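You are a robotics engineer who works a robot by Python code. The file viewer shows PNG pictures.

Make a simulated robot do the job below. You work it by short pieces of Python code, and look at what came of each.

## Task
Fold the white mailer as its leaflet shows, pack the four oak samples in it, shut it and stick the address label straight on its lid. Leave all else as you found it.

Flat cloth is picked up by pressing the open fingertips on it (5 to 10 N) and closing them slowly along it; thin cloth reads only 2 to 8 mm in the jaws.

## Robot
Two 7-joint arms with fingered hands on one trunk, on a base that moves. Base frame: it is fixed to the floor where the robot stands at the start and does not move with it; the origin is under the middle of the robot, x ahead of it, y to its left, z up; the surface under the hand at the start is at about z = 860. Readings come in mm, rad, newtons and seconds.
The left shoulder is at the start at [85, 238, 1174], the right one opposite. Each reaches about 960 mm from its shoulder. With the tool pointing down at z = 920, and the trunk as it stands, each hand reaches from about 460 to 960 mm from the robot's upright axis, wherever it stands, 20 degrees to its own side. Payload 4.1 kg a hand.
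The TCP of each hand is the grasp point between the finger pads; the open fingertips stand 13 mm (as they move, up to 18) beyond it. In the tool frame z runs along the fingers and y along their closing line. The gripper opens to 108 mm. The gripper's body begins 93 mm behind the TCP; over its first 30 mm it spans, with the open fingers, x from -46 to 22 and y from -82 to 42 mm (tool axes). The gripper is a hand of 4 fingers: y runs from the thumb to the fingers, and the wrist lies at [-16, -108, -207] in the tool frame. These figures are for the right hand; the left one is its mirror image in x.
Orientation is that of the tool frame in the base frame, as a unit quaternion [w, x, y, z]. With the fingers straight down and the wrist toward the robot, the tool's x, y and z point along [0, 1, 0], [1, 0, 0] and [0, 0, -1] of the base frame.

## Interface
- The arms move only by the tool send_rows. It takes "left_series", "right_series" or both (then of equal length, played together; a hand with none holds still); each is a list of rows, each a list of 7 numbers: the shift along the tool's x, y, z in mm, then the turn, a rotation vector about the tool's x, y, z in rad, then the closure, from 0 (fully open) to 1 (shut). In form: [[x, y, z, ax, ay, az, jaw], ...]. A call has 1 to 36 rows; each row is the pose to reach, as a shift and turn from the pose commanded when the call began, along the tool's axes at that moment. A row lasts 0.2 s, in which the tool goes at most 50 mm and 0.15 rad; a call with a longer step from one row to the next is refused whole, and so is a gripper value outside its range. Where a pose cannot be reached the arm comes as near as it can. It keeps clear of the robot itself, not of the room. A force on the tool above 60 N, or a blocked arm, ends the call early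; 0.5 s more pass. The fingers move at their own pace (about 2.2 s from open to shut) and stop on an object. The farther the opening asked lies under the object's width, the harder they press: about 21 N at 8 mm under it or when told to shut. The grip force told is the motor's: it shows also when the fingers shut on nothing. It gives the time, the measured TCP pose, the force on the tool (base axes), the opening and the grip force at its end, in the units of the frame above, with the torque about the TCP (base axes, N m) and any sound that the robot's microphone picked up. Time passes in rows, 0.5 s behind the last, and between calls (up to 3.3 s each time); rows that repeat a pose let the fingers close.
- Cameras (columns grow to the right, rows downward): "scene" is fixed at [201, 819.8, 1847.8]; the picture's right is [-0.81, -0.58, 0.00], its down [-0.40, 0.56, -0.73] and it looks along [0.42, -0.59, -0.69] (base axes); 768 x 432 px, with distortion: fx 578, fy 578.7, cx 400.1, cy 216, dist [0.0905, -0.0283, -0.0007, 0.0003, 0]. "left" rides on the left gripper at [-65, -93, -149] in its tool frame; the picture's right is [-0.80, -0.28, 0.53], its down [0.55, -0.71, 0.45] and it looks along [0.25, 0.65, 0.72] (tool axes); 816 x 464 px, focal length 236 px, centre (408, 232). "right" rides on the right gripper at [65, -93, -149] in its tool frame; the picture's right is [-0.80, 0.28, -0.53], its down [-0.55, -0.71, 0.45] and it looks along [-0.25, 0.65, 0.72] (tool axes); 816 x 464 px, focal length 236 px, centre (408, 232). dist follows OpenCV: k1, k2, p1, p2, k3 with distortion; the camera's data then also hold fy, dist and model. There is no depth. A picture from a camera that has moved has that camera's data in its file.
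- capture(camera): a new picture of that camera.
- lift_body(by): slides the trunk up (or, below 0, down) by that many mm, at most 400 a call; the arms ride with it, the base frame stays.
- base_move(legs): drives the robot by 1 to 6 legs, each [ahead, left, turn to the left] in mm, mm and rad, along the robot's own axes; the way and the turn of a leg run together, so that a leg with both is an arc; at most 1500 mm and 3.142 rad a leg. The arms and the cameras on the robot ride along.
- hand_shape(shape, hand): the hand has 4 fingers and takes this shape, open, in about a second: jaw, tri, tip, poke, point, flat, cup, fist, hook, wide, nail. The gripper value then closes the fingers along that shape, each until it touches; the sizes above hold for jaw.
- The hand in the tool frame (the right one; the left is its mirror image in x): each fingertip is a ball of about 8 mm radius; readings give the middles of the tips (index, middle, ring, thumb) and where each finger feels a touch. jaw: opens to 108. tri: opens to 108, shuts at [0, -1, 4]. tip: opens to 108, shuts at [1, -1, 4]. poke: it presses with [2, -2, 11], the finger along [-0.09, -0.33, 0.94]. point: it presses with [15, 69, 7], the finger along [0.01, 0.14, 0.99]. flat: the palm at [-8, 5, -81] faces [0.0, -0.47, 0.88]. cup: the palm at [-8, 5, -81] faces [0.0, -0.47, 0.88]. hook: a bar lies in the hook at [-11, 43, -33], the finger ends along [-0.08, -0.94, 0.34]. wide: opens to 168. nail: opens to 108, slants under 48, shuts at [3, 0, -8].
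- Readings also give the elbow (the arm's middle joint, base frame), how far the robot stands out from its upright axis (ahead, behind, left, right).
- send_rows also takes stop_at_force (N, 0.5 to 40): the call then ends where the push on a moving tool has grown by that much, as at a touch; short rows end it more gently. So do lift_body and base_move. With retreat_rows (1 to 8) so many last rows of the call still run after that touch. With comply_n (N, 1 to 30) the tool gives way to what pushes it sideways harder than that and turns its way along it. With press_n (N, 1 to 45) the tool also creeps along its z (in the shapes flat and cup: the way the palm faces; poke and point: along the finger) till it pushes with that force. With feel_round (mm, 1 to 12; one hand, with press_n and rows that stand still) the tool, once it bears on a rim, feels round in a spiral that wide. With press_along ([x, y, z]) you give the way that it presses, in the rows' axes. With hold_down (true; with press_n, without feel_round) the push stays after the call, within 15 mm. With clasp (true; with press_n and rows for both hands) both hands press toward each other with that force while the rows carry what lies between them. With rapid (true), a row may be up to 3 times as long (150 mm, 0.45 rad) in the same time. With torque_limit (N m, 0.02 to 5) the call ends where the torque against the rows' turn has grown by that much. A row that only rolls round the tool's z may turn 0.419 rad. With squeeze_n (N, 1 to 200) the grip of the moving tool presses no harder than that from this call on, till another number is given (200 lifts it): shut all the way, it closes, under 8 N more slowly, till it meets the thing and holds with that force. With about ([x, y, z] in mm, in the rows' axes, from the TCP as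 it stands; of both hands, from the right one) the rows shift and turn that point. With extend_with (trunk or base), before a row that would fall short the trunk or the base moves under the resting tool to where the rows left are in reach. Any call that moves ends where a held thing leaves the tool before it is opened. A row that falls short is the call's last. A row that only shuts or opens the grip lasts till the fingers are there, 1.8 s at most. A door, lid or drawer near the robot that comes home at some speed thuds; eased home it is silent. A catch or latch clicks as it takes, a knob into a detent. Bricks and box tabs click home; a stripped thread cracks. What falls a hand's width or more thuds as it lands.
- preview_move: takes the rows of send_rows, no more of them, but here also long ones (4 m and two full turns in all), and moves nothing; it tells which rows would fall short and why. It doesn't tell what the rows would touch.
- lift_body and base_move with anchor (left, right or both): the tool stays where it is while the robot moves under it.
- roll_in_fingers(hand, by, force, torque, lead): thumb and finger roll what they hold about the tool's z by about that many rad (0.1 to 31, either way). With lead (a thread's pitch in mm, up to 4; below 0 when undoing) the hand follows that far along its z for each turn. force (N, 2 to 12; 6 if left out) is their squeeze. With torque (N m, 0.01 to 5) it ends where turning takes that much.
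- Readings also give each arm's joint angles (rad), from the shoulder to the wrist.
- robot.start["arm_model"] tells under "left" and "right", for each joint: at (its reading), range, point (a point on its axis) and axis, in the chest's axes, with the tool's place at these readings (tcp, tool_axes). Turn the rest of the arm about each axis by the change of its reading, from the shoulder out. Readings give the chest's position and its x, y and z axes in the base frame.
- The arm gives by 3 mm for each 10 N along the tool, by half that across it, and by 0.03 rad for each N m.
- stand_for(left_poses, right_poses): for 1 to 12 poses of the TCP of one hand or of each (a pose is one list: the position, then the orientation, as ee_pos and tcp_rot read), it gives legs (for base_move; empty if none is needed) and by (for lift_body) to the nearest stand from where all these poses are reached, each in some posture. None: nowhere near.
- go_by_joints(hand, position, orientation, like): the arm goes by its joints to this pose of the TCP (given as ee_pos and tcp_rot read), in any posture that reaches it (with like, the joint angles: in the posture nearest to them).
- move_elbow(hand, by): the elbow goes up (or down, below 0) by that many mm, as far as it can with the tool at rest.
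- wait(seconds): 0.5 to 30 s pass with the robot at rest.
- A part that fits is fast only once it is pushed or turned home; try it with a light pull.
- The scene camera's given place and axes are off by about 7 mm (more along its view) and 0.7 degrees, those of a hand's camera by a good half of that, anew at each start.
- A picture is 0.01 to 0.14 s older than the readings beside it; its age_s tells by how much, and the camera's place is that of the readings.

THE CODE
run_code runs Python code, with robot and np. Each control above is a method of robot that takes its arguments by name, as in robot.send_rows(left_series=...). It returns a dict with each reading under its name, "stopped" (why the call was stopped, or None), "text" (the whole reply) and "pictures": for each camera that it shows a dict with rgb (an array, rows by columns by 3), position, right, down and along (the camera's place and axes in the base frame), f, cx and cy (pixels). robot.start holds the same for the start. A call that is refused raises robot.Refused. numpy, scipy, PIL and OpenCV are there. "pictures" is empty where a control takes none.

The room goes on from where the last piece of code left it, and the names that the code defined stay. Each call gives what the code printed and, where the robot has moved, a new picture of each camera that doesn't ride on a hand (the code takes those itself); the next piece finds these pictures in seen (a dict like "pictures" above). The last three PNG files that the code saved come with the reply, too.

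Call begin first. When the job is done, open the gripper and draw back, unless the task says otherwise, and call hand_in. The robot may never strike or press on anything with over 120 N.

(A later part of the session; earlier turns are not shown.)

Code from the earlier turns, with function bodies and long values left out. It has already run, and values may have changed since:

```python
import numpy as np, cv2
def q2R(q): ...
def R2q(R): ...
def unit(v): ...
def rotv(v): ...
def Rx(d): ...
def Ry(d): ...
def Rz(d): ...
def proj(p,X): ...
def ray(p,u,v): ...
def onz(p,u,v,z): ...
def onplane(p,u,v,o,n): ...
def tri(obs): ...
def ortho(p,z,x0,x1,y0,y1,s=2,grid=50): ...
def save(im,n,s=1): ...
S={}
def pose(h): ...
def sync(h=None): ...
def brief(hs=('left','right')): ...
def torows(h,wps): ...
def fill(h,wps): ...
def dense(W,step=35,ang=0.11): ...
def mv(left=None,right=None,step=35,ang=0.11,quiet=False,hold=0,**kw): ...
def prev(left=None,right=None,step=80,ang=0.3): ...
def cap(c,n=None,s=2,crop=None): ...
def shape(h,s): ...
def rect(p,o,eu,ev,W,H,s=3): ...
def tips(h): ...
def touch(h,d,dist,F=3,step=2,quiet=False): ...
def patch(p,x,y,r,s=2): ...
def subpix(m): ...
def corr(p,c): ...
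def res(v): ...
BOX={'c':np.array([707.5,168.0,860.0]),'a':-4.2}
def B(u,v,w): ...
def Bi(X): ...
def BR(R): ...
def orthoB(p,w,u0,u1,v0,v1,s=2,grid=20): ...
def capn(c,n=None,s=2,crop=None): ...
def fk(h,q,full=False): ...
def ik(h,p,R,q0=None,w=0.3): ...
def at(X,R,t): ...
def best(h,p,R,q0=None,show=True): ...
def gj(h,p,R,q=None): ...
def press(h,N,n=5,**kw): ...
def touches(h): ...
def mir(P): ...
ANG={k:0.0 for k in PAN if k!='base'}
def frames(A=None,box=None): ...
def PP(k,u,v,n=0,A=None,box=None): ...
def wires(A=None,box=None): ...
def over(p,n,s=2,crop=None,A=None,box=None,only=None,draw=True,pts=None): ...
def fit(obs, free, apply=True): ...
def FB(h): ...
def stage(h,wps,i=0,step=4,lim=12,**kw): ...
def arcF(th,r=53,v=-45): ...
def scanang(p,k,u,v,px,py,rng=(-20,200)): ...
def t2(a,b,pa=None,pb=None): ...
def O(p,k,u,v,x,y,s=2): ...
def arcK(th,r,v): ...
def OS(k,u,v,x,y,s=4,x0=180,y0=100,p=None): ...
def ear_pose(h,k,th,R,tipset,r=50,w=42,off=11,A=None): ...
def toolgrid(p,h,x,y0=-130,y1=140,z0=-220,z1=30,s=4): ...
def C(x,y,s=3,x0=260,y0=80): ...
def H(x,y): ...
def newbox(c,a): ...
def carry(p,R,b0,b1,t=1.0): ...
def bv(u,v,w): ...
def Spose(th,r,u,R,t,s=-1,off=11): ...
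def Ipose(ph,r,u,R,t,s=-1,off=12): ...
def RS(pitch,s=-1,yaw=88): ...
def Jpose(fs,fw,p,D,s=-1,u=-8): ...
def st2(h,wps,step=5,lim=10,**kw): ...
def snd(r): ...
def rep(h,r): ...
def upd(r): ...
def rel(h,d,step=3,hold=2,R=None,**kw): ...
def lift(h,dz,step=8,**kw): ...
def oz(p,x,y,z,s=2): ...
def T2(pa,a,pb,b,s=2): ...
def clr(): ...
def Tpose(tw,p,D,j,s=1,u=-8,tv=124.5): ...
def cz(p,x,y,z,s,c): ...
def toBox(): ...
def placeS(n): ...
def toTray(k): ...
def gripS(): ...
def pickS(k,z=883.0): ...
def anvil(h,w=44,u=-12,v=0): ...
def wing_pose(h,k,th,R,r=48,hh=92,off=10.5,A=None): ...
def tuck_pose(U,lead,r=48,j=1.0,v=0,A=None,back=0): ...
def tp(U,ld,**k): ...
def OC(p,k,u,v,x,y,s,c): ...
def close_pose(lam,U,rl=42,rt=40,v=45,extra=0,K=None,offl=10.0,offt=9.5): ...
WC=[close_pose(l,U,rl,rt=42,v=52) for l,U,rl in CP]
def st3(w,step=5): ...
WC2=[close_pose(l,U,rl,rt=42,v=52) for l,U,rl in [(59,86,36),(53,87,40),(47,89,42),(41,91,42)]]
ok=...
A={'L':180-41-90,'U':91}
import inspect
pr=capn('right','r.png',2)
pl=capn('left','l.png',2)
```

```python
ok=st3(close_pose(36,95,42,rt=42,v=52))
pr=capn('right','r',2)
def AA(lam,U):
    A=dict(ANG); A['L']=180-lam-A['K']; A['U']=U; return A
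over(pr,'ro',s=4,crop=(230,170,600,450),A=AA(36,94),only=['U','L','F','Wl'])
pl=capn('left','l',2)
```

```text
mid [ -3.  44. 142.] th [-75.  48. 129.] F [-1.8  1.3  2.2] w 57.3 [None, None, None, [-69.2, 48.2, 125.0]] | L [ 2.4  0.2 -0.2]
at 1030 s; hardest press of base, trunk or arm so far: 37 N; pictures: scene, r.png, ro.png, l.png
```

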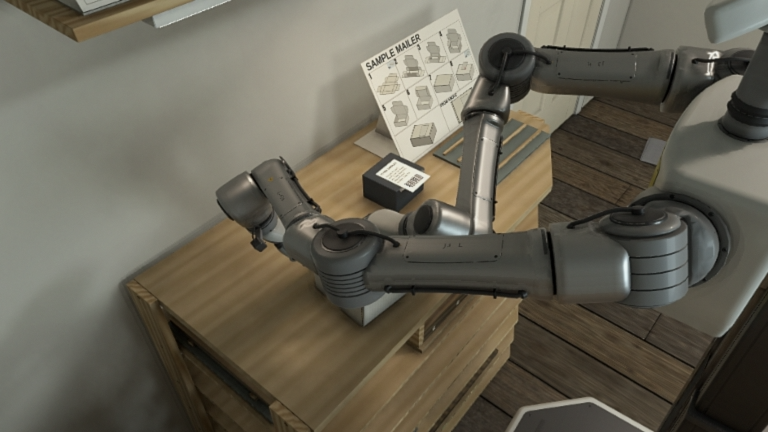

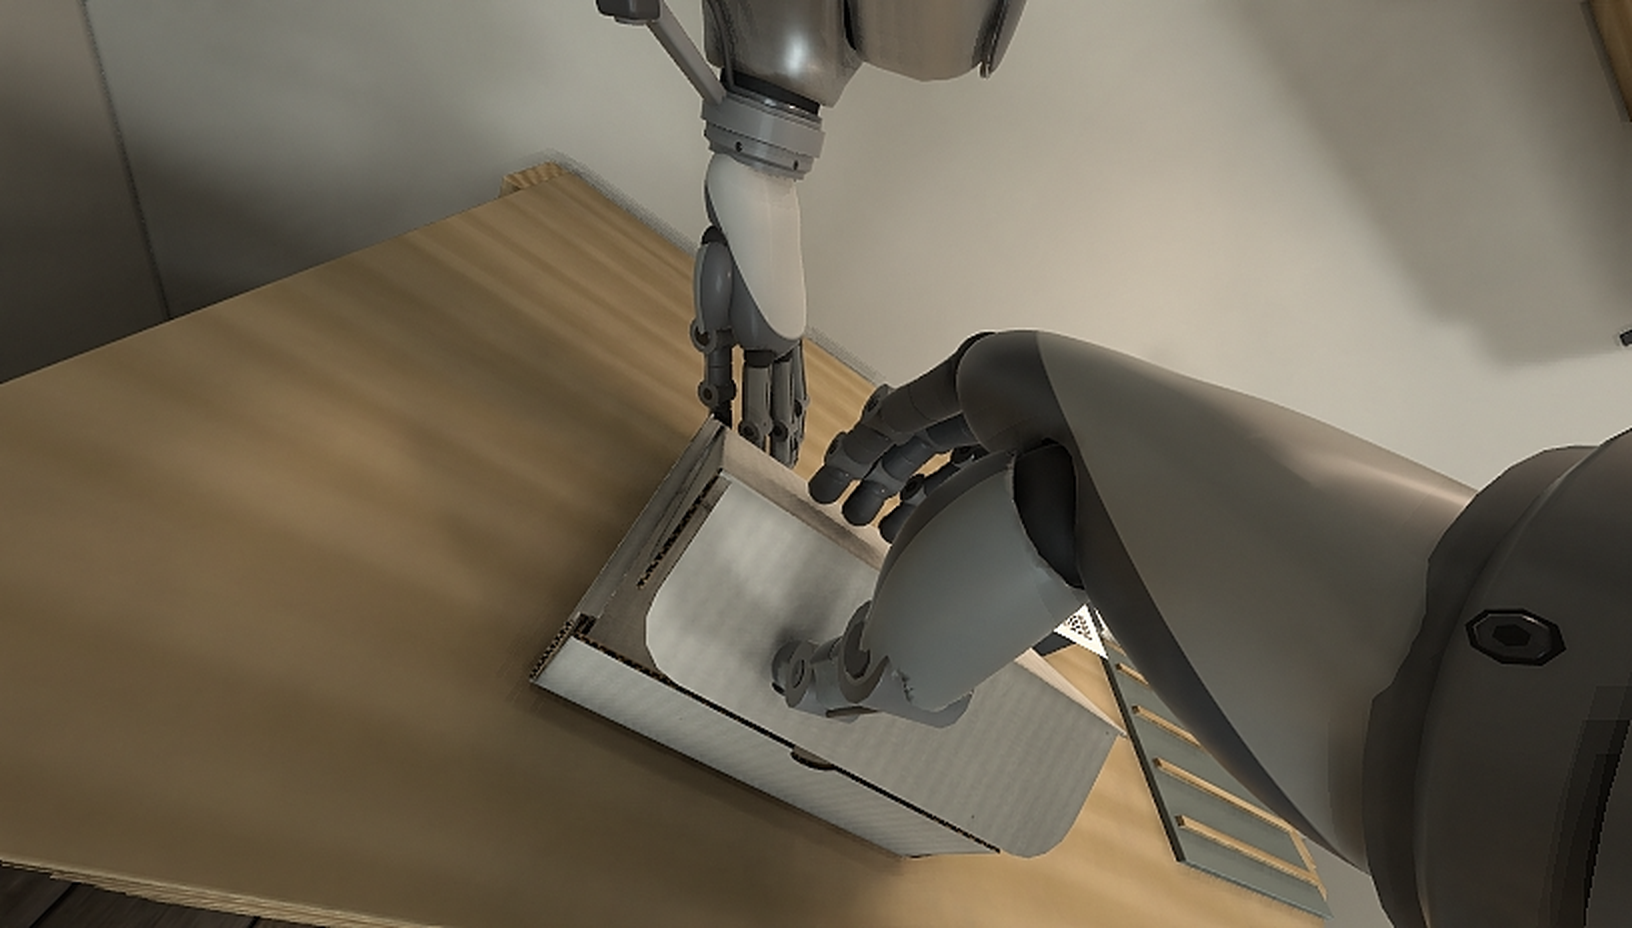

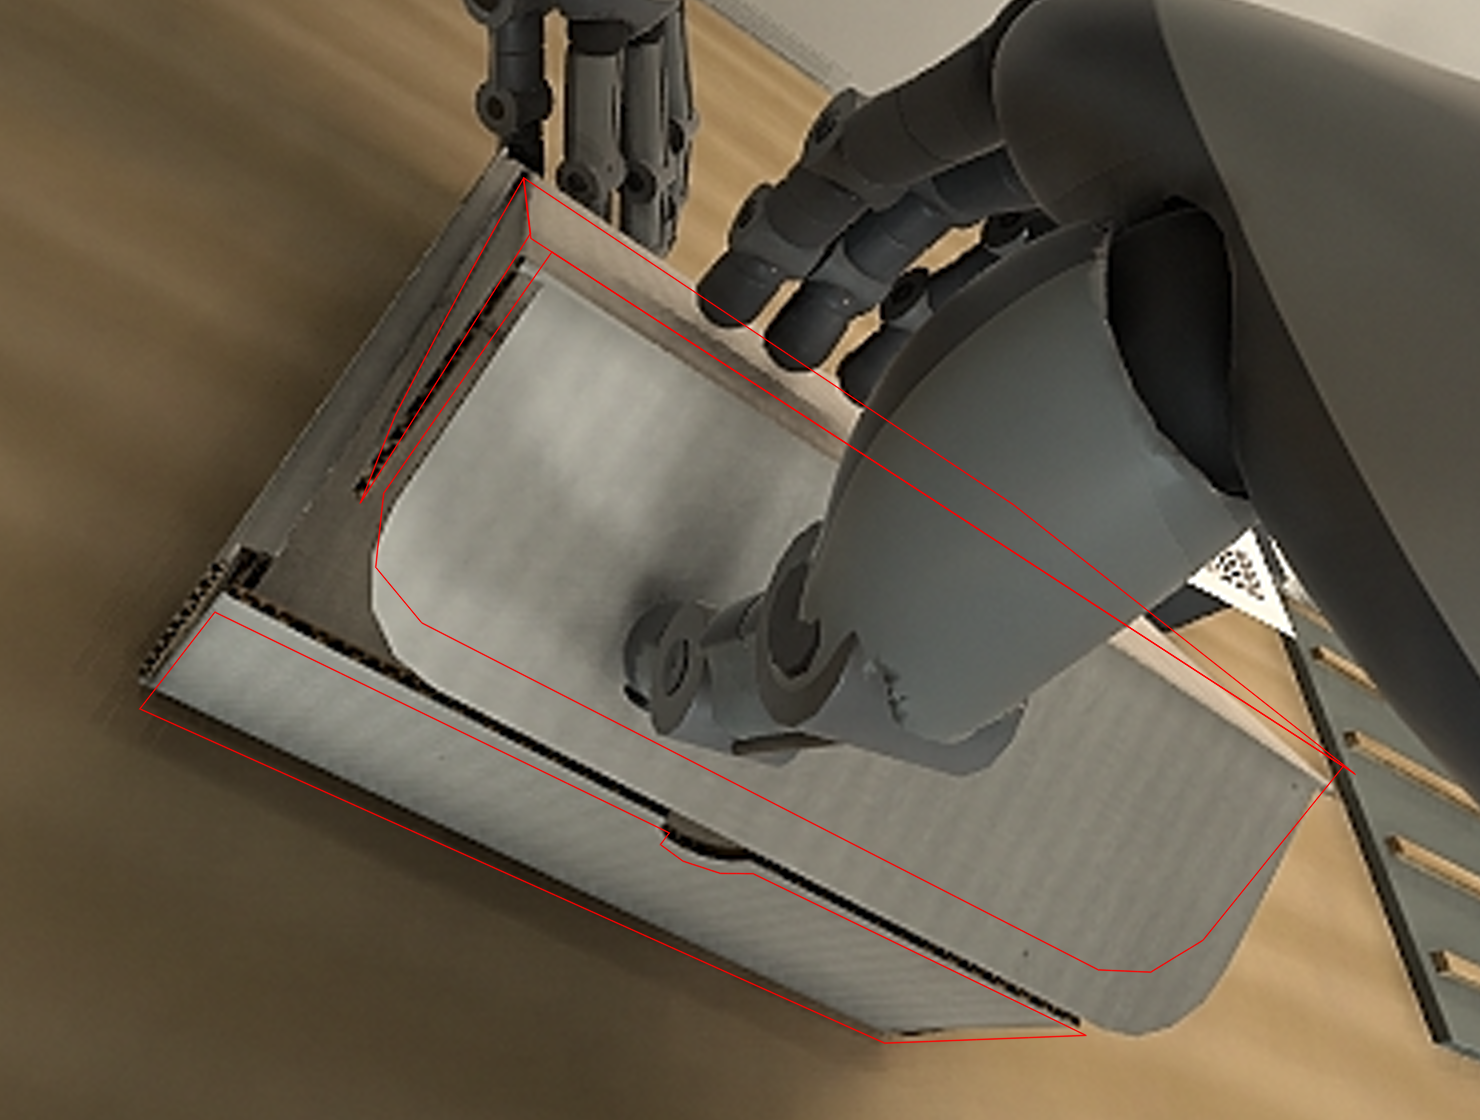

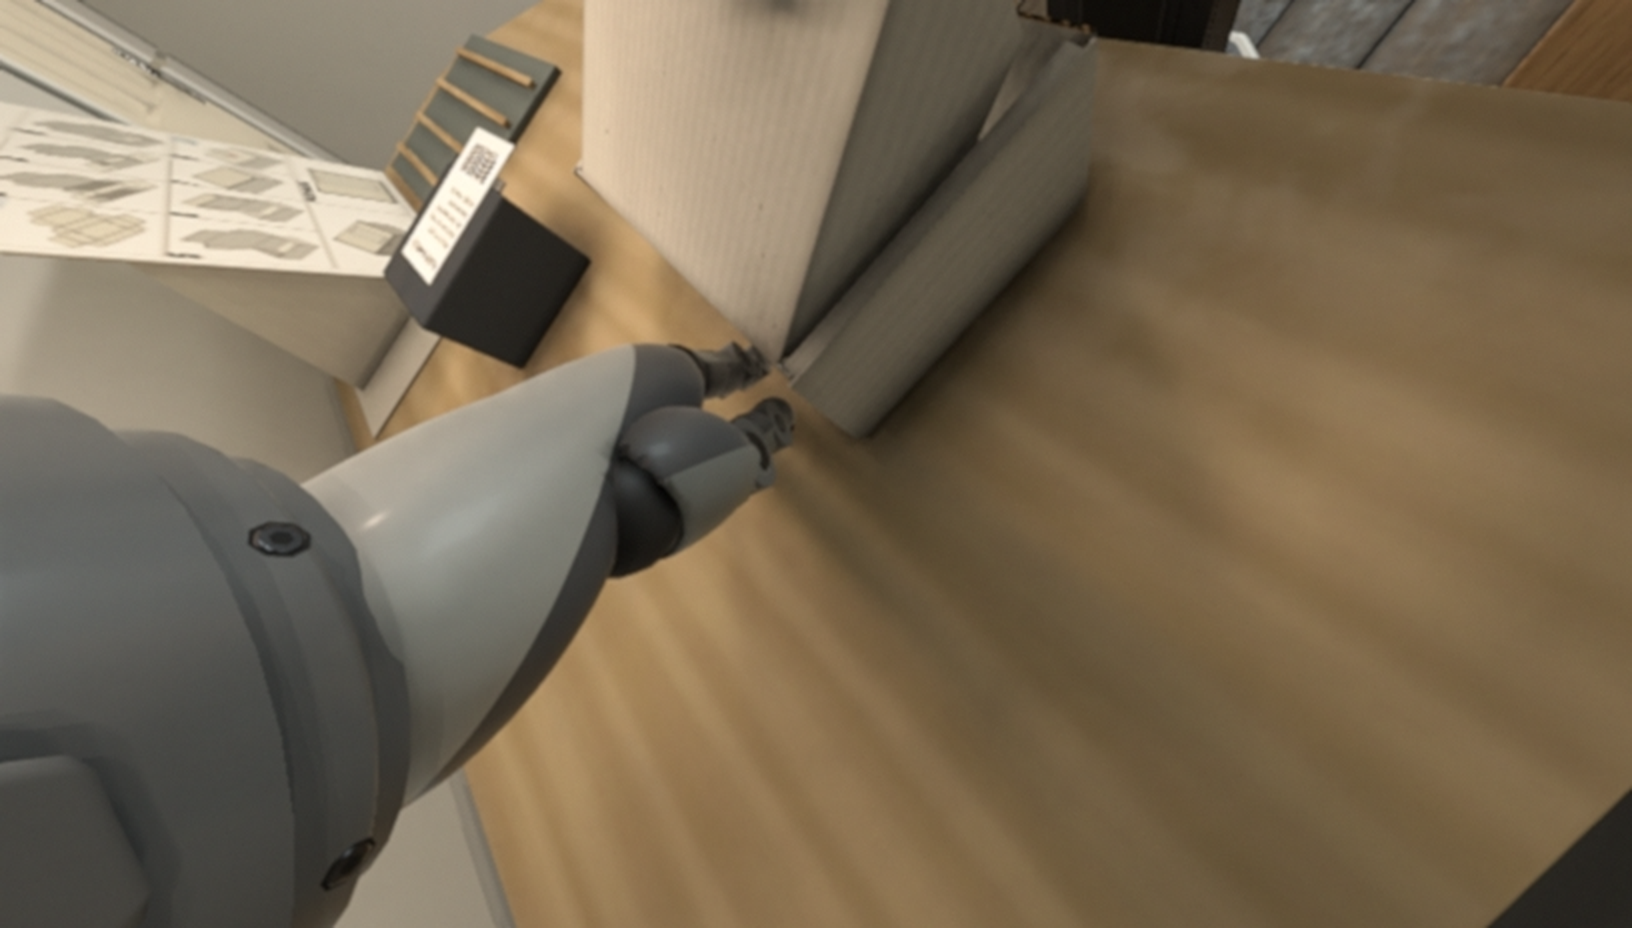

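```python
c0=(230,170)
ANG['L']=54; ANG['U']=88
obs=[OC(pr,k,u,v,x,y,4,c0) for k,u,v,x,y in [('U',289,101,538,285),('U',355,83,420,680),('U',355,-83,1110,1028),('U',289,-101,1315,788),('L',289,105,520,262),('L',289,-105,1335,790),('L',145,105,522,175),('F',-145,112,228,592),('F',-74,112,150,680),('F',-145,-112,1082,1024),('F',-74,-112,895,1036),('F',-145,11,668,815)]]
old=dict(BOX); old['c']=BOX['c'].copy()
fit(obs,['x','y','a','L','U','F'])
print(BOX,ANG['L'],ANG['U'],ANG['F'])
over(pr,'ro',s=4,crop=(230,170,600,450),only=['U','L','F','Wl'])
T=frames()
for k,u,v in [('U',355,80),('U',355,-80),('F',-145,80),('F',-145,-80),('L',289,0)]:
    print(k,u,v,np.round(Bi(T[k][0]@np.array([u,v,0])+T[k][1]),1))
print(np.round(Bi(tips('right'))), np.round(Bi(tips('left'))))
```

```text
{'x': 716.4, 'y': 149.9, 'a': -10.0, 'L': 57.1, 'U': 81.2, 'F': 86.2} res [ 0.2 -1.7 -4.  -1.3 -0.1  0.6  1.4 -1.3 -0.4  0.7 -0.7  0.1  2.7 -0.4
  1.   0.6  1.4  2.9  1.2 -0.2 -2.  -1.1  1.9  0.5]
{'c': array([716.44536842, 149.94491271, 860.        ]), 'a': np.float64(-9.985111203875075)} 57.06770845982356 81.21356637549327 86.22510952502009
U 355 80 [-90.8  80.  102.7]
U 355 -80 [-90.8 -80.  102.7]
F -145 80 [-78.7  80.   73.5]
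F -145 -80 [-78.7 -80.   73.5]
L 289 0 [-46.9   0.  152. ]
[[ -7.  62. 143.]
 [ -7.  45. 142.]
 [ -7.  27. 147.]
 [-79.  49. 129.]] [[ 84.  65.  38.]
 [103.  47.  33.]
 [128.  50.  39.]
 [ 92. 109.  58.]]
at 1030 s; hardest press of base, trunk or arm so far: 37 N; pictures: ro.png
```

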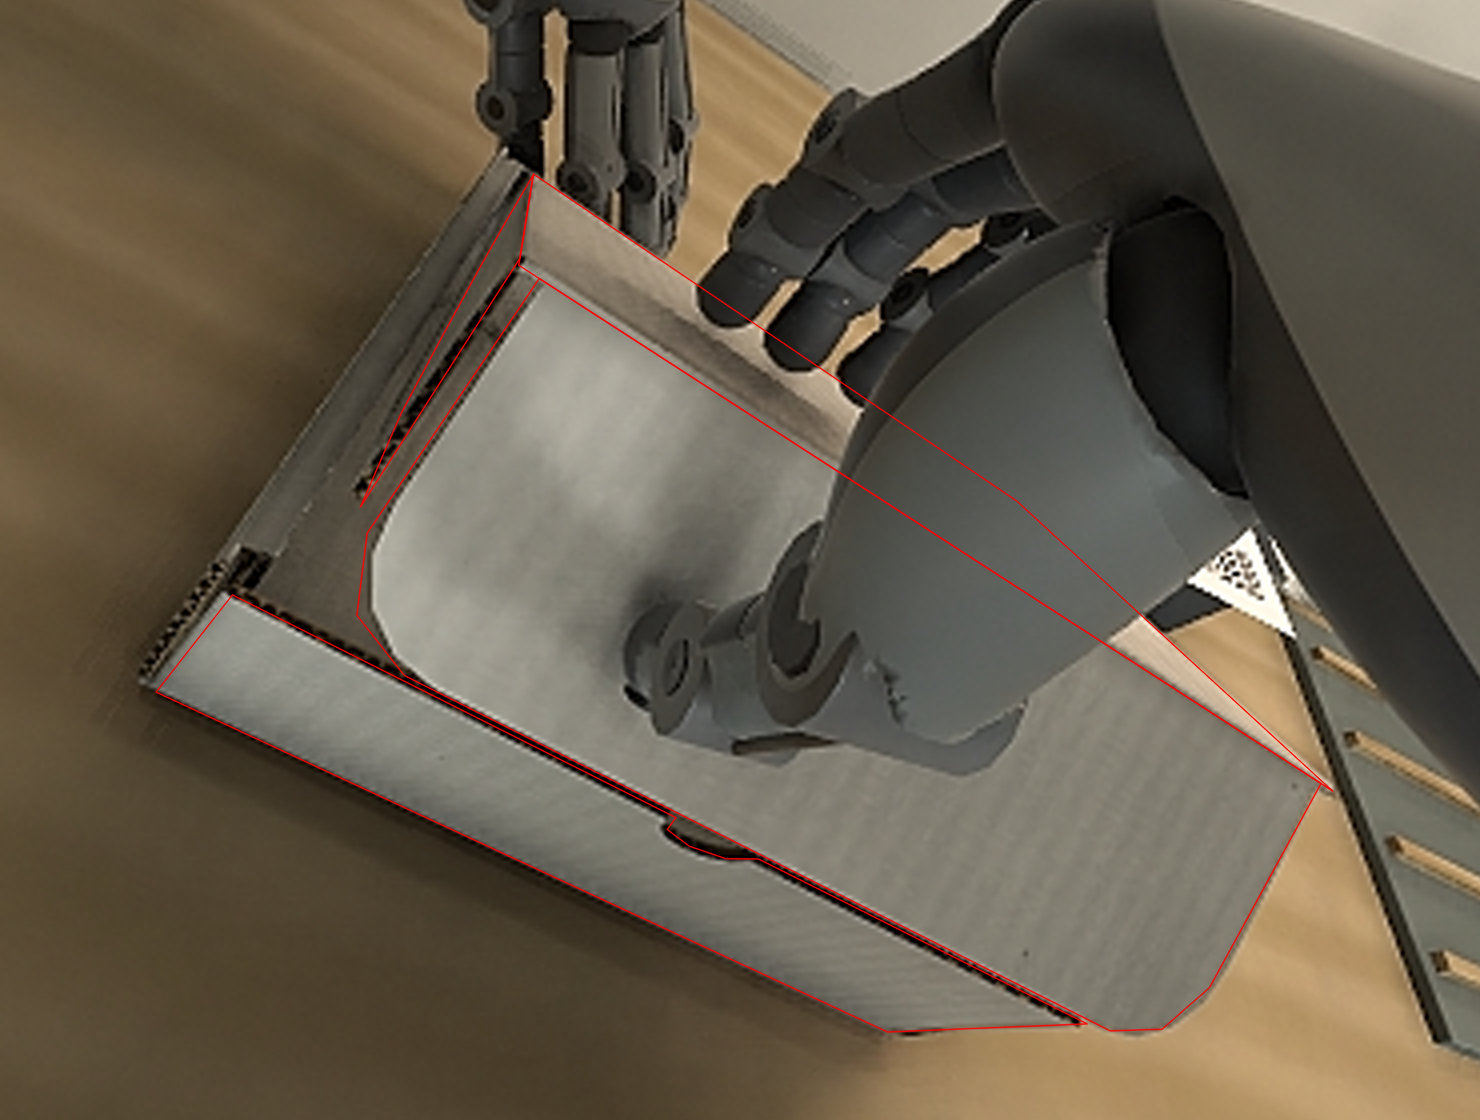

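```python
ok=st3(close_pose(34,98,42,rt=39,v=50,offt=8),step=3)
pr=capn('right','r',2)
over(pr,'ro',s=4,crop=(230,170,600,450),A=AA(34,96),only=['U','L','F','Wl'])
```

```text
mid [ -6.  39. 140.] th [-74.  46. 123.] F [-4.   0.4  2.5] w 52.5 [None, None, None, [-67.7, 46.3, 119.8]] | L [ 2.6 -0.3  1. ]
at 1032 s; hardest press of base, trunk or arm so far: 37 N; pictures: scene, r.png, ro.png
```

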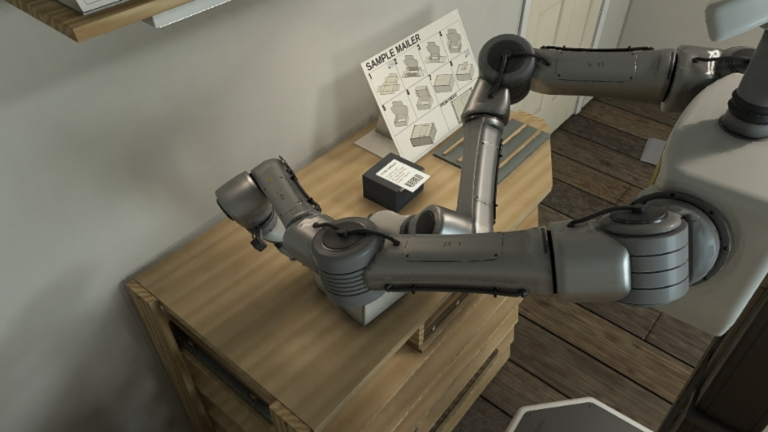

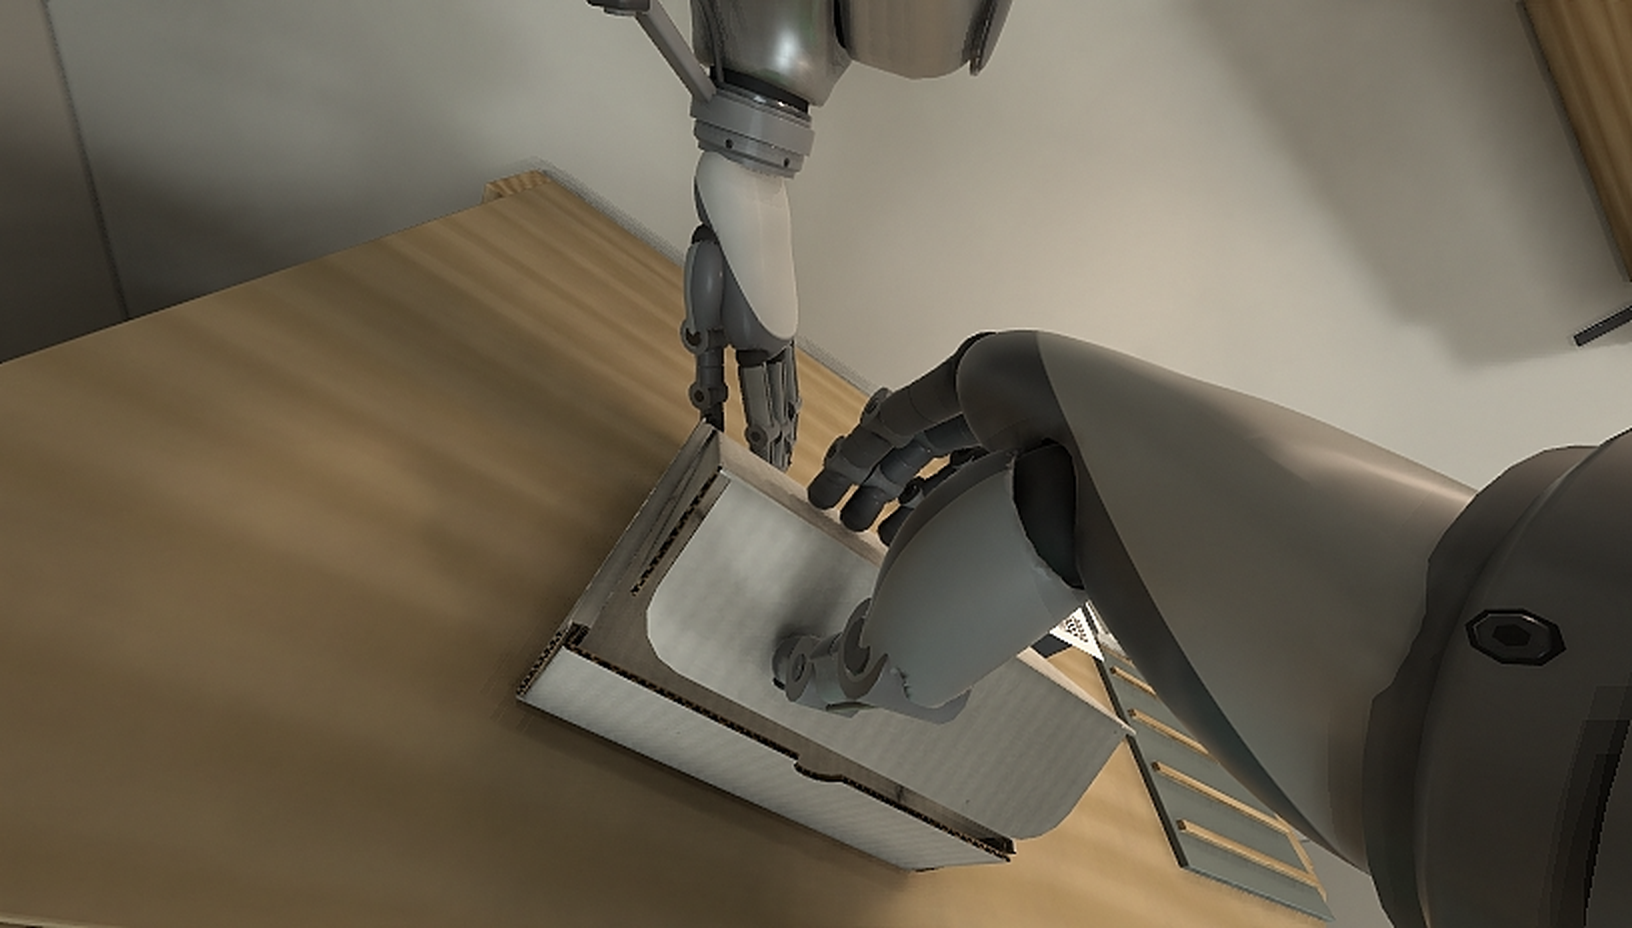

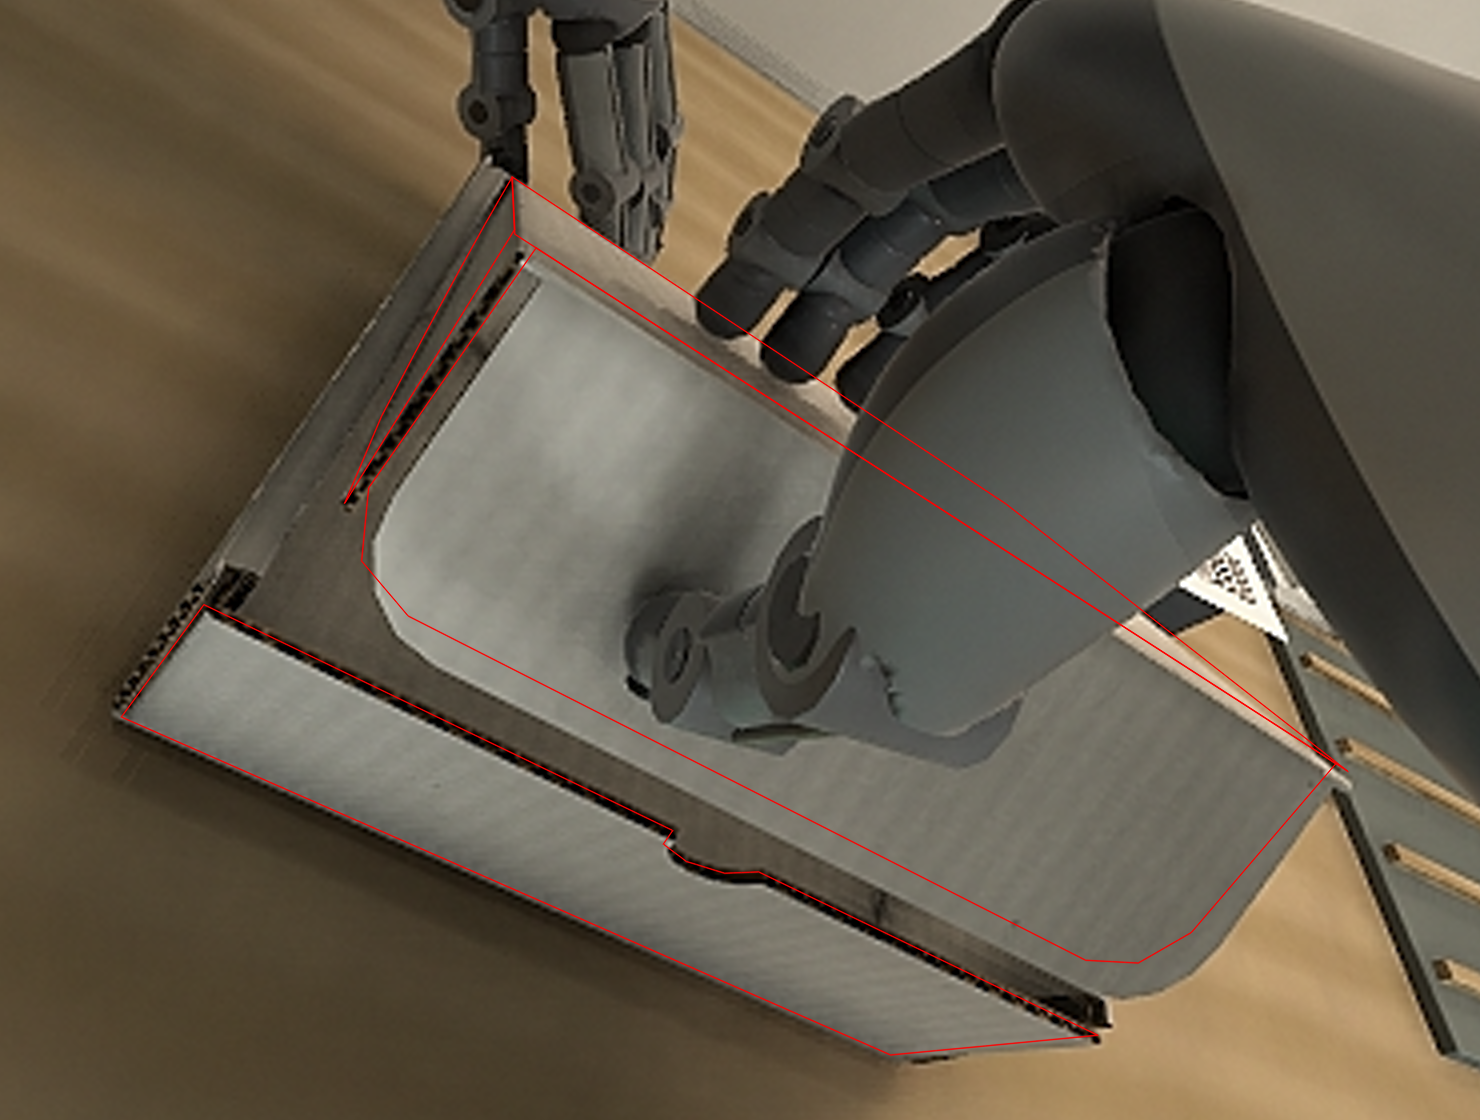

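```python
def tipsrep():
    T=frames()
    for k,u,v in [('U',355,80),('F',-145,80),('L',289,0)]:
        print(k,u,v,np.round(Bi(T[k][0]@np.array([u,v,0])+T[k][1]),1))
    print('lam',90-ANG['L'],'U',ANG['U'])
    print(np.round(Bi(tips('right'))), np.round(Bi(tips('left'))))
obs=[OC(pr,k,u,v,x,y,4,c0) for k,u,v,x,y in [('U',289,101,540,280),('U',355,83,438,666),('U',355,-83,1108,996),('U',289,-101,1330,788),('L',289,105,523,262),('L',289,-105,1352,785),('L',145,105,510,177),('F',-145,112,205,606),('F',-74,112,122,714),('F',-145,-112,1098,1038),('F',-74,-112,895,1058),('F',-145,11,672,835)]]
fit(obs,['x','y','a','L','U','F'])
tipsrep()
over(pr,'ro',s=4,crop=(230,170,600,450),only=['U','L','F','Wl'])
print(S['left_fingertips'],touches('left'))
```

```text
{'x': 715.7, 'y': 147.4, 'a': -9.8, 'L': 57.0, 'U': 89.9, 'F': 86.4} res [ 0.1 -2.  -7.5 -1.8 -1.1  1.1  1.7 -2.5 -1.  -0.9 -0.8  0.1  1.9  1.2
  3.   2.   2.3  2.7  1.9 -0.1  0.7 -0.1  2.9  0.3]
U 355 80 [-82.8  80.   96.8]
F -145 80 [-78.5  80.   73.6]
L 289 0 [-46.8  -0.  152.1]
lam 33.00468862056672 U 89.92427810016676
[[ -6.  60. 139.]
 [ -6.  42. 140.]
 [ -6.  24. 144.]
 [-73.  49. 123.]] [[ 85.  61.  43.]
 [105.  48.  34.]
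 [130.  51.  40.]
 [ 94. 109.  59.]]
[[-11.9, 105.2, -28.4], [11.2, 115.8, -22.3], [34.5, 105.3, -25.2], [-14.7, 53.7, -31.2]] [[77.5, 59.2, 42.5], None, None, None]
at 1032 s; hardest press of base, trunk or arm so far: 37 N; pictures: ro.png
```

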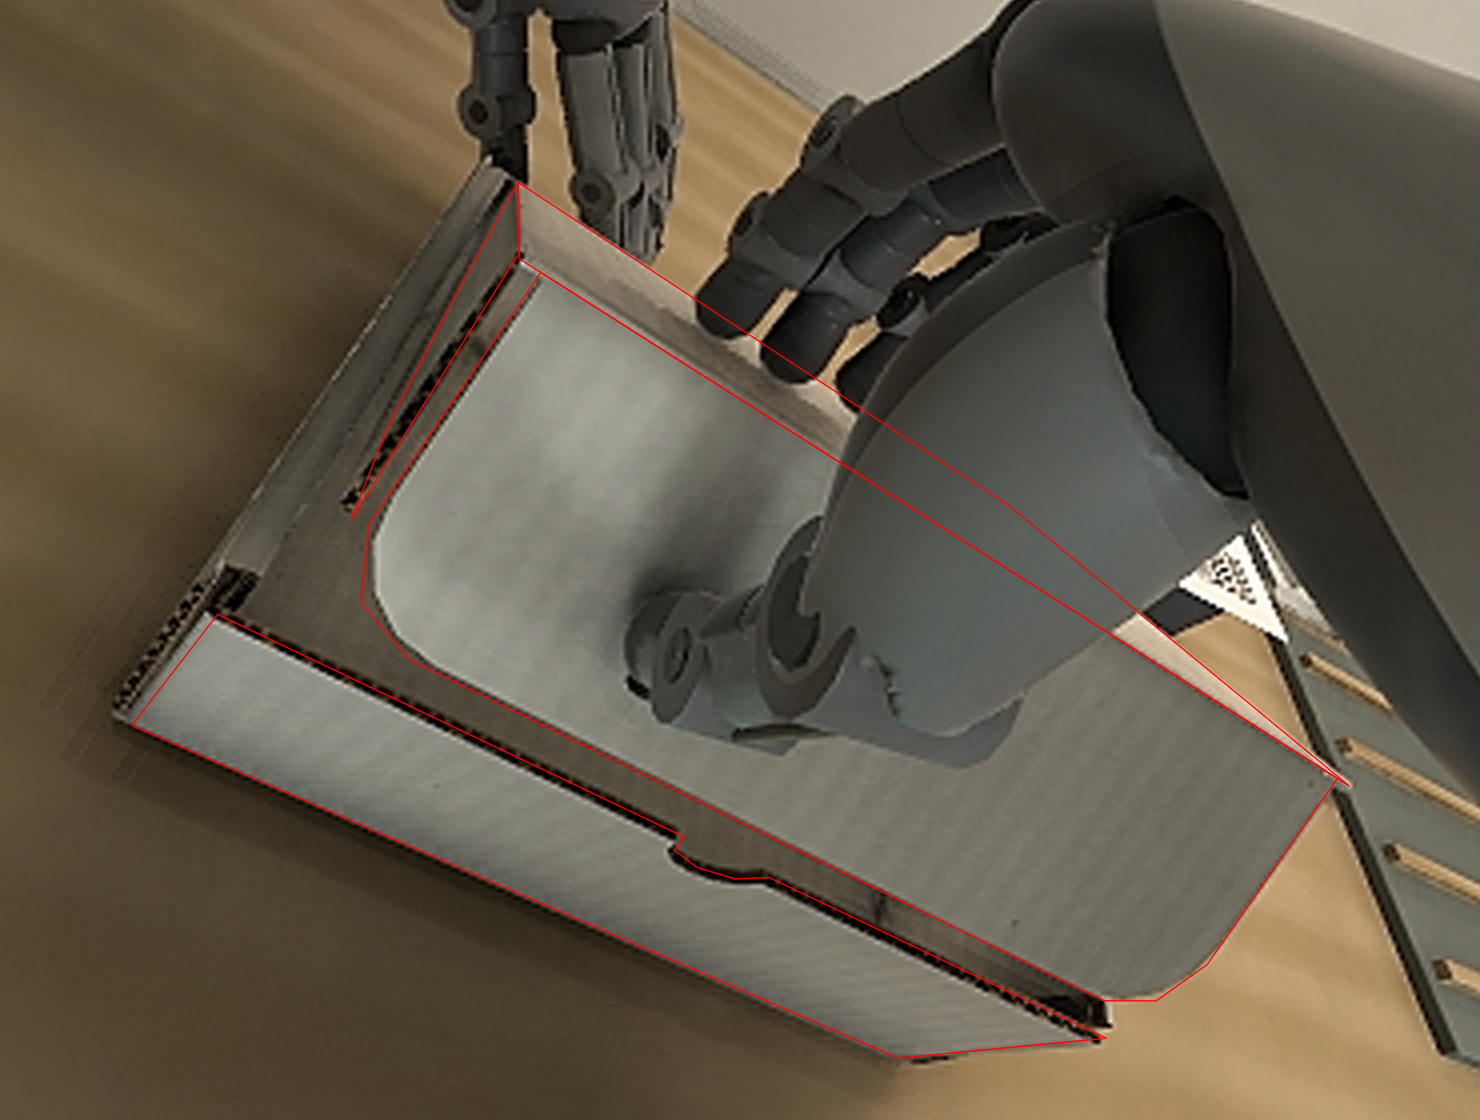

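```python
ok=st3(close_pose(31,101,42,rt=39,v=52,offt=3.5,offl=9),step=3)
pr=capn('right','r',2)
over(pr,'ro',s=4,crop=(230,170,600,450),A=AA(31,101),only=['U','L','F','Wl'])
print(S['left_fingertips'],touches('left'))
pl=capn('left','l',2)
```

```text
mid [-11.  41. 134.] th [-70.  49. 114.] F [-2.   0.4  2.6] w 45.4 [[-14.2, 59.9, 129.2], [-14.8, 41.4, 129.5], [-19.3, 23.5, 130.4], [-63.0, 47.5, 111.9]] | L [ 2.6 -1.7  0.2] 
[[-12.9, 103.9, -26.9], [11.2, 115.8, -22.3], [34.5, 105.3, -25.2], [-14.7, 53.7, -31.2]] [[78.4, 57.4, 39.4], None, None, None]
at 1033 s; hardest press of base, trunk or arm so far: 37 N; pictures: scene, r.png, ro.png, l.png
```

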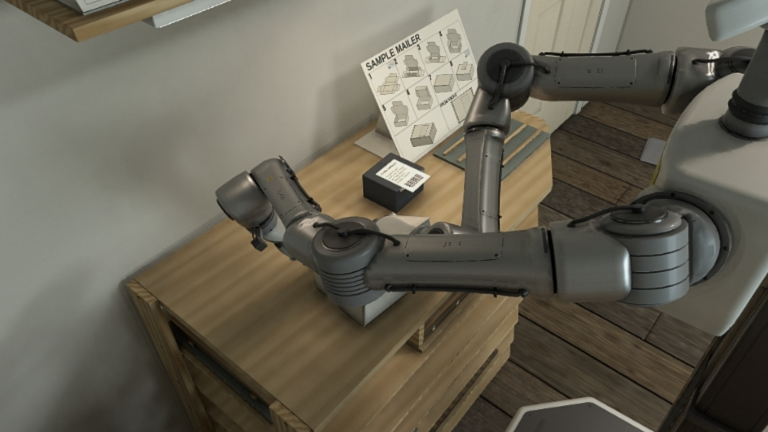

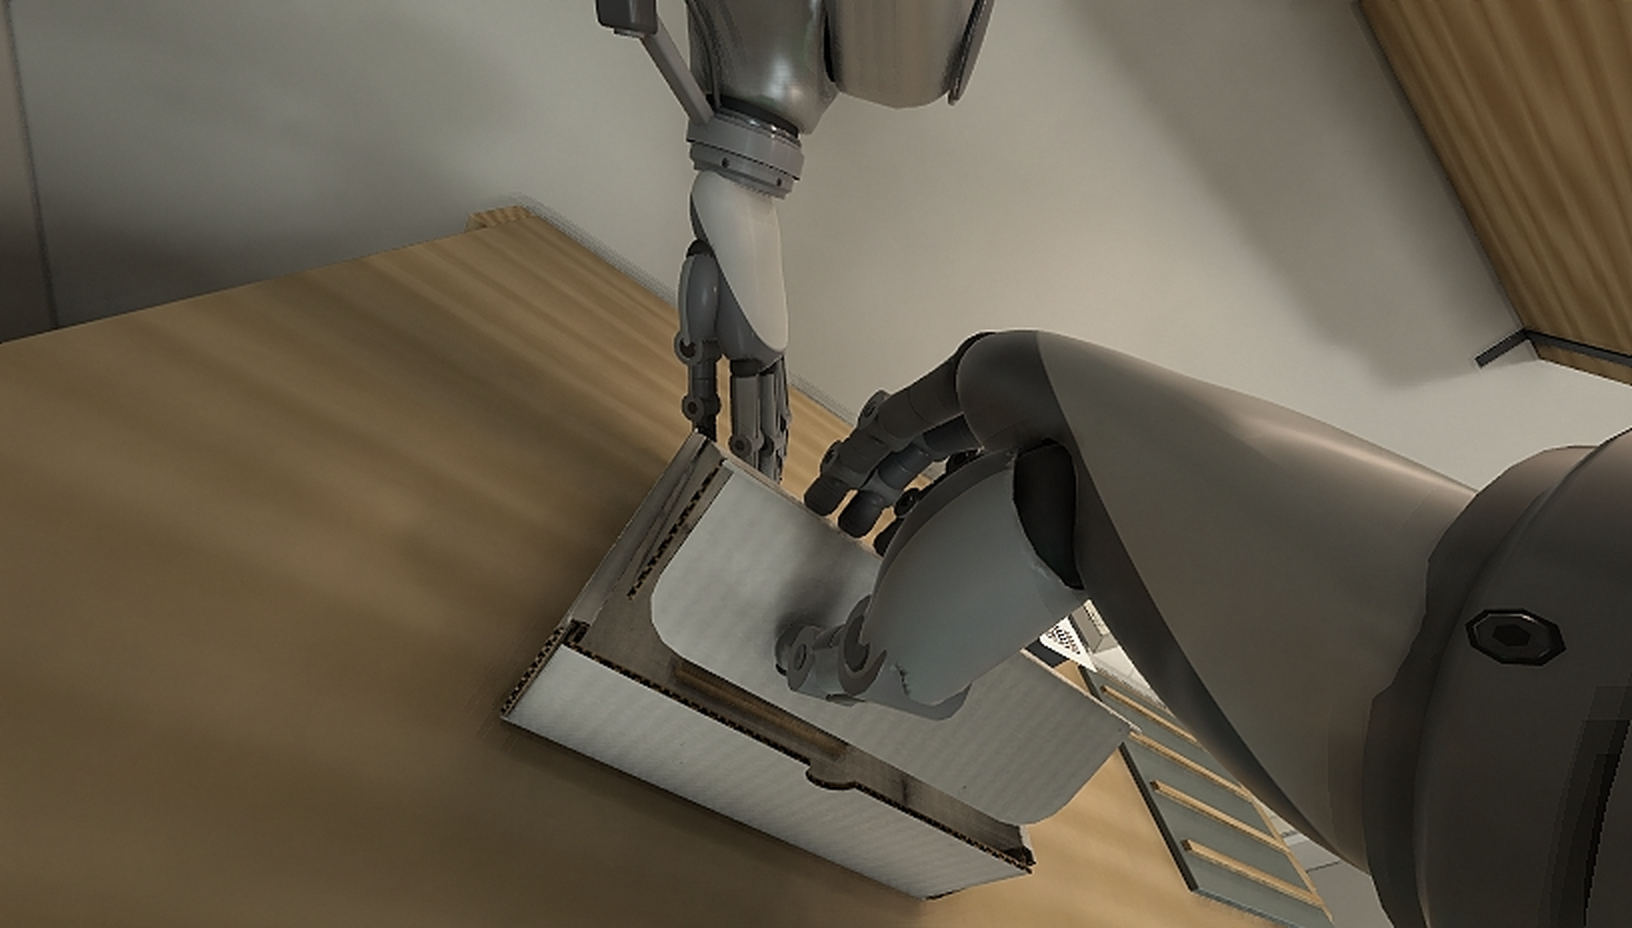

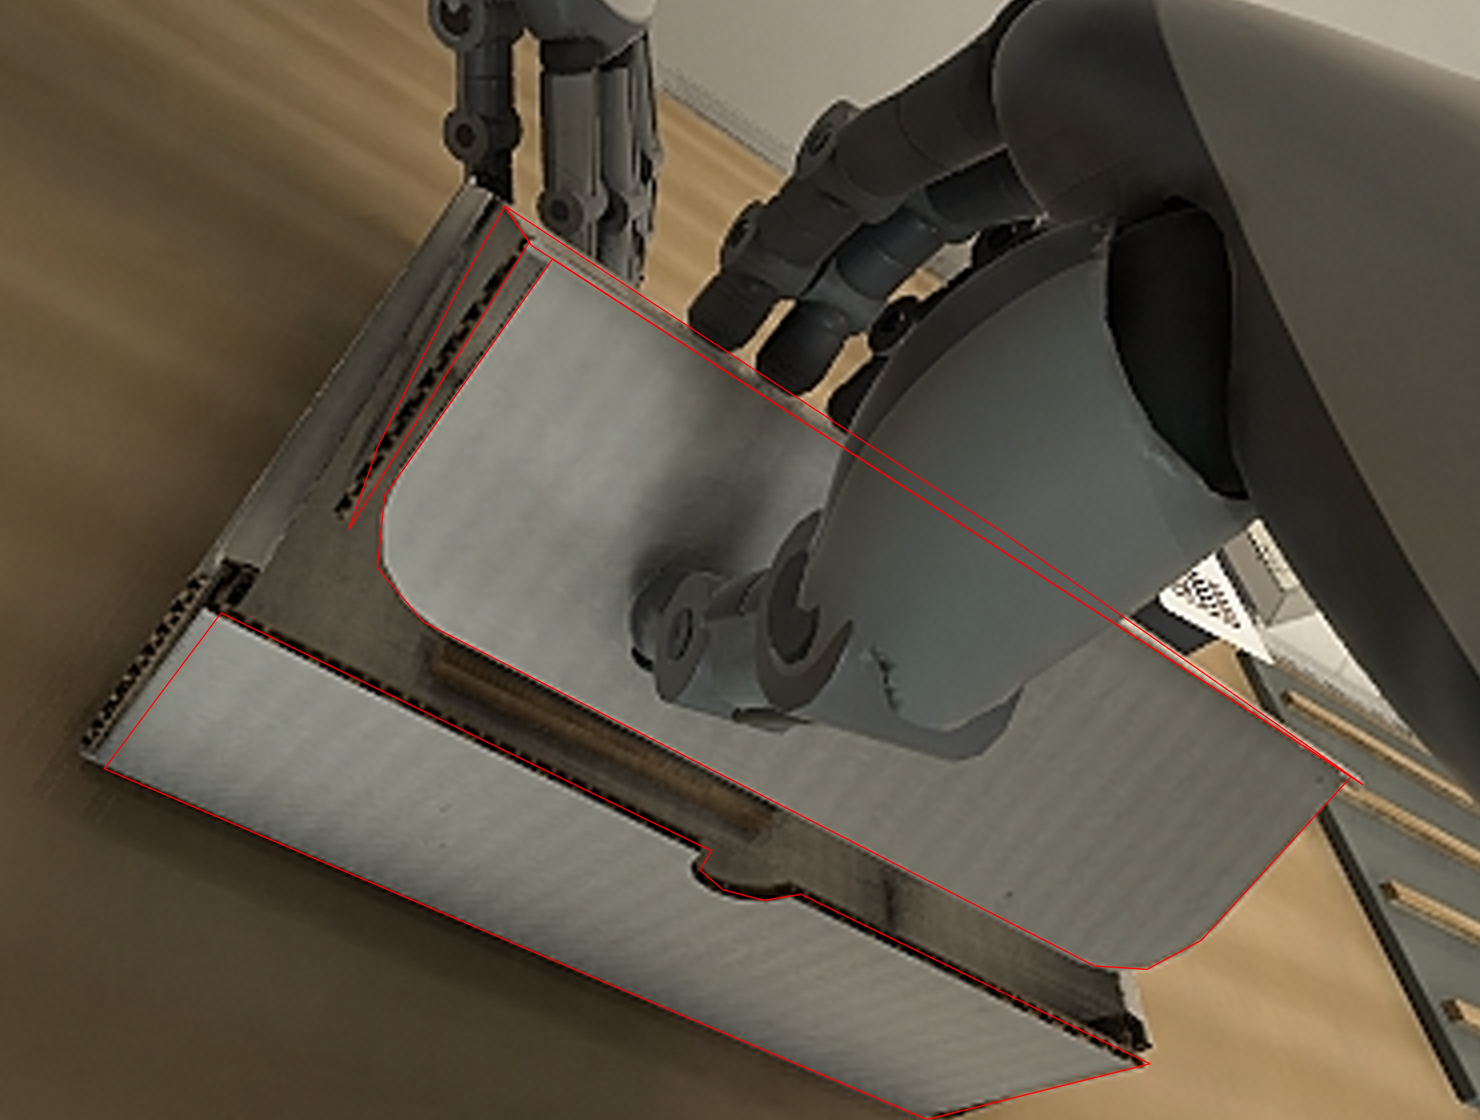

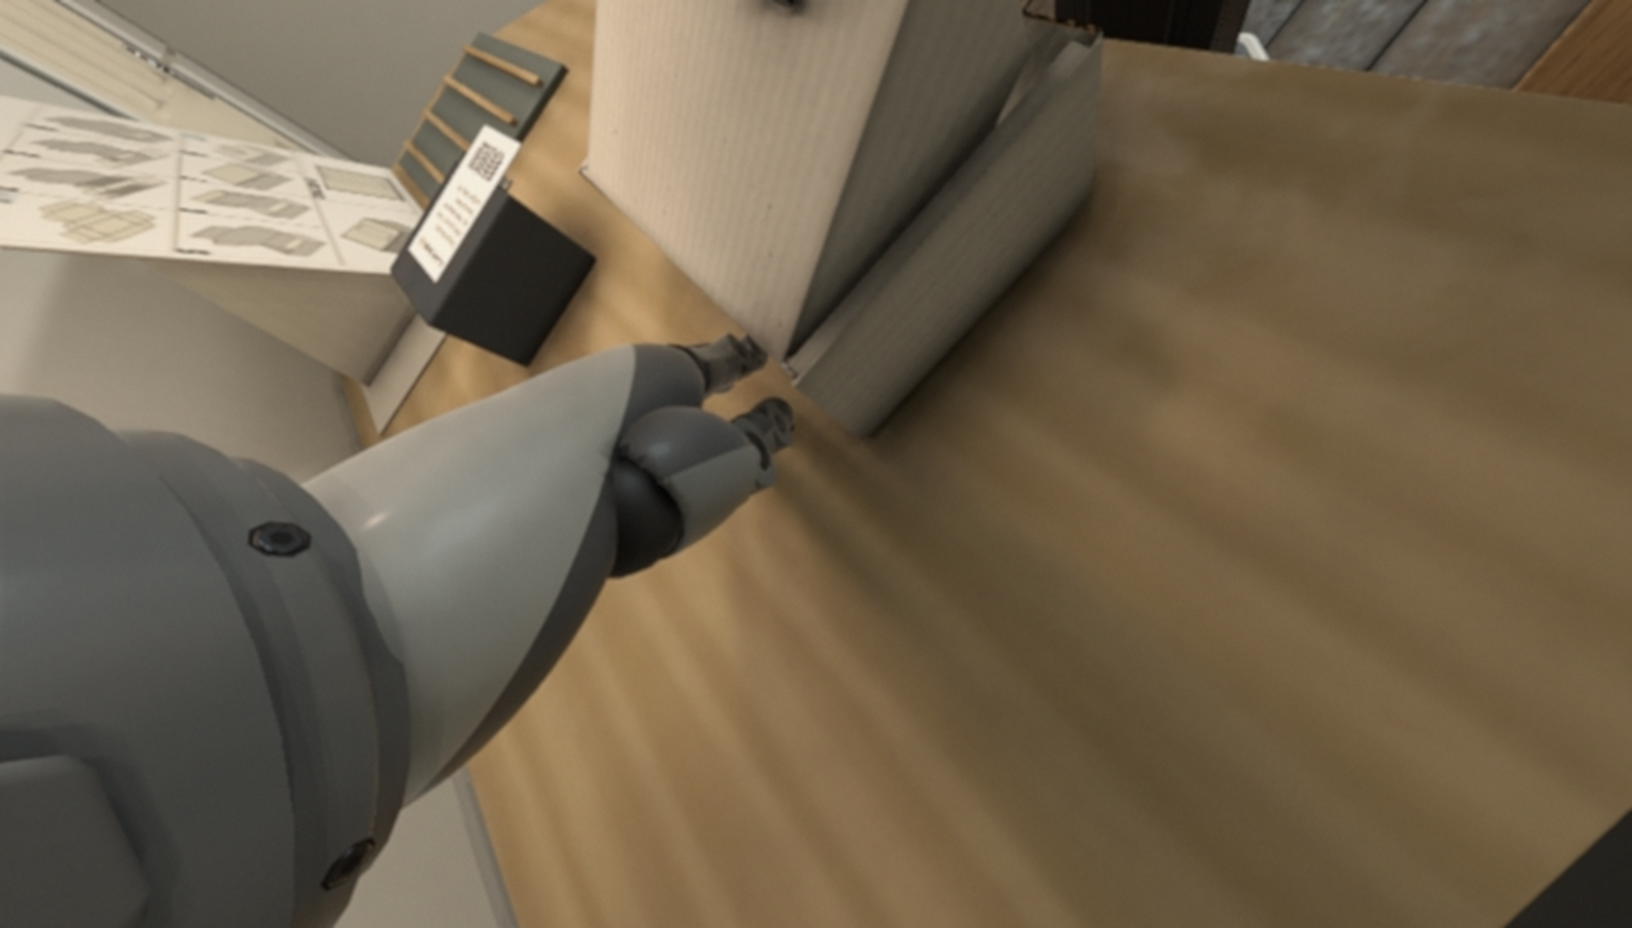

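```python
ok=st3(close_pose(27.5,100.5,42,rt=39,v=52,offt=3.5,offl=9),step=3)
if ok and np.linalg.norm(S['right_force'])<6: ok=st3(close_pose(23.5,100,42,rt=38,v=52,offt=3.5,offl=9),step=3)
pr=capn('right','r',2)
over(pr,'ro',s=4,crop=(230,170,600,464),A=AA(23.5,100),only=['U','L','F','Wl'])
pl=capn('left','l',2)
```

```text
mid [-13.  40. 130.] th [-72.  47. 105.] F [-2.5  1.7  2.7] w 44.5 [[-17.6, 59.2, 124.3], None, [-21.0, 23.2, 125.4], [-63.9, 47.7, 103.4]] | L [ 2.4 -0.5  0.6] 
mid [-17.  41. 123.] th [-75.  48.  96.] F [-2.7 -0.2  1.8] w 44.9 [[-20.7, 58.2, 116.0], None, [-25.4, 23.3, 118.4], [-68.2, 48.2, 93.3]] | L [ 2.9  1.  -1. ]
at 1036 s; hardest press of base, trunk or arm so far: 37 N; pictures: scene, r.png, ro.png, l.png
```

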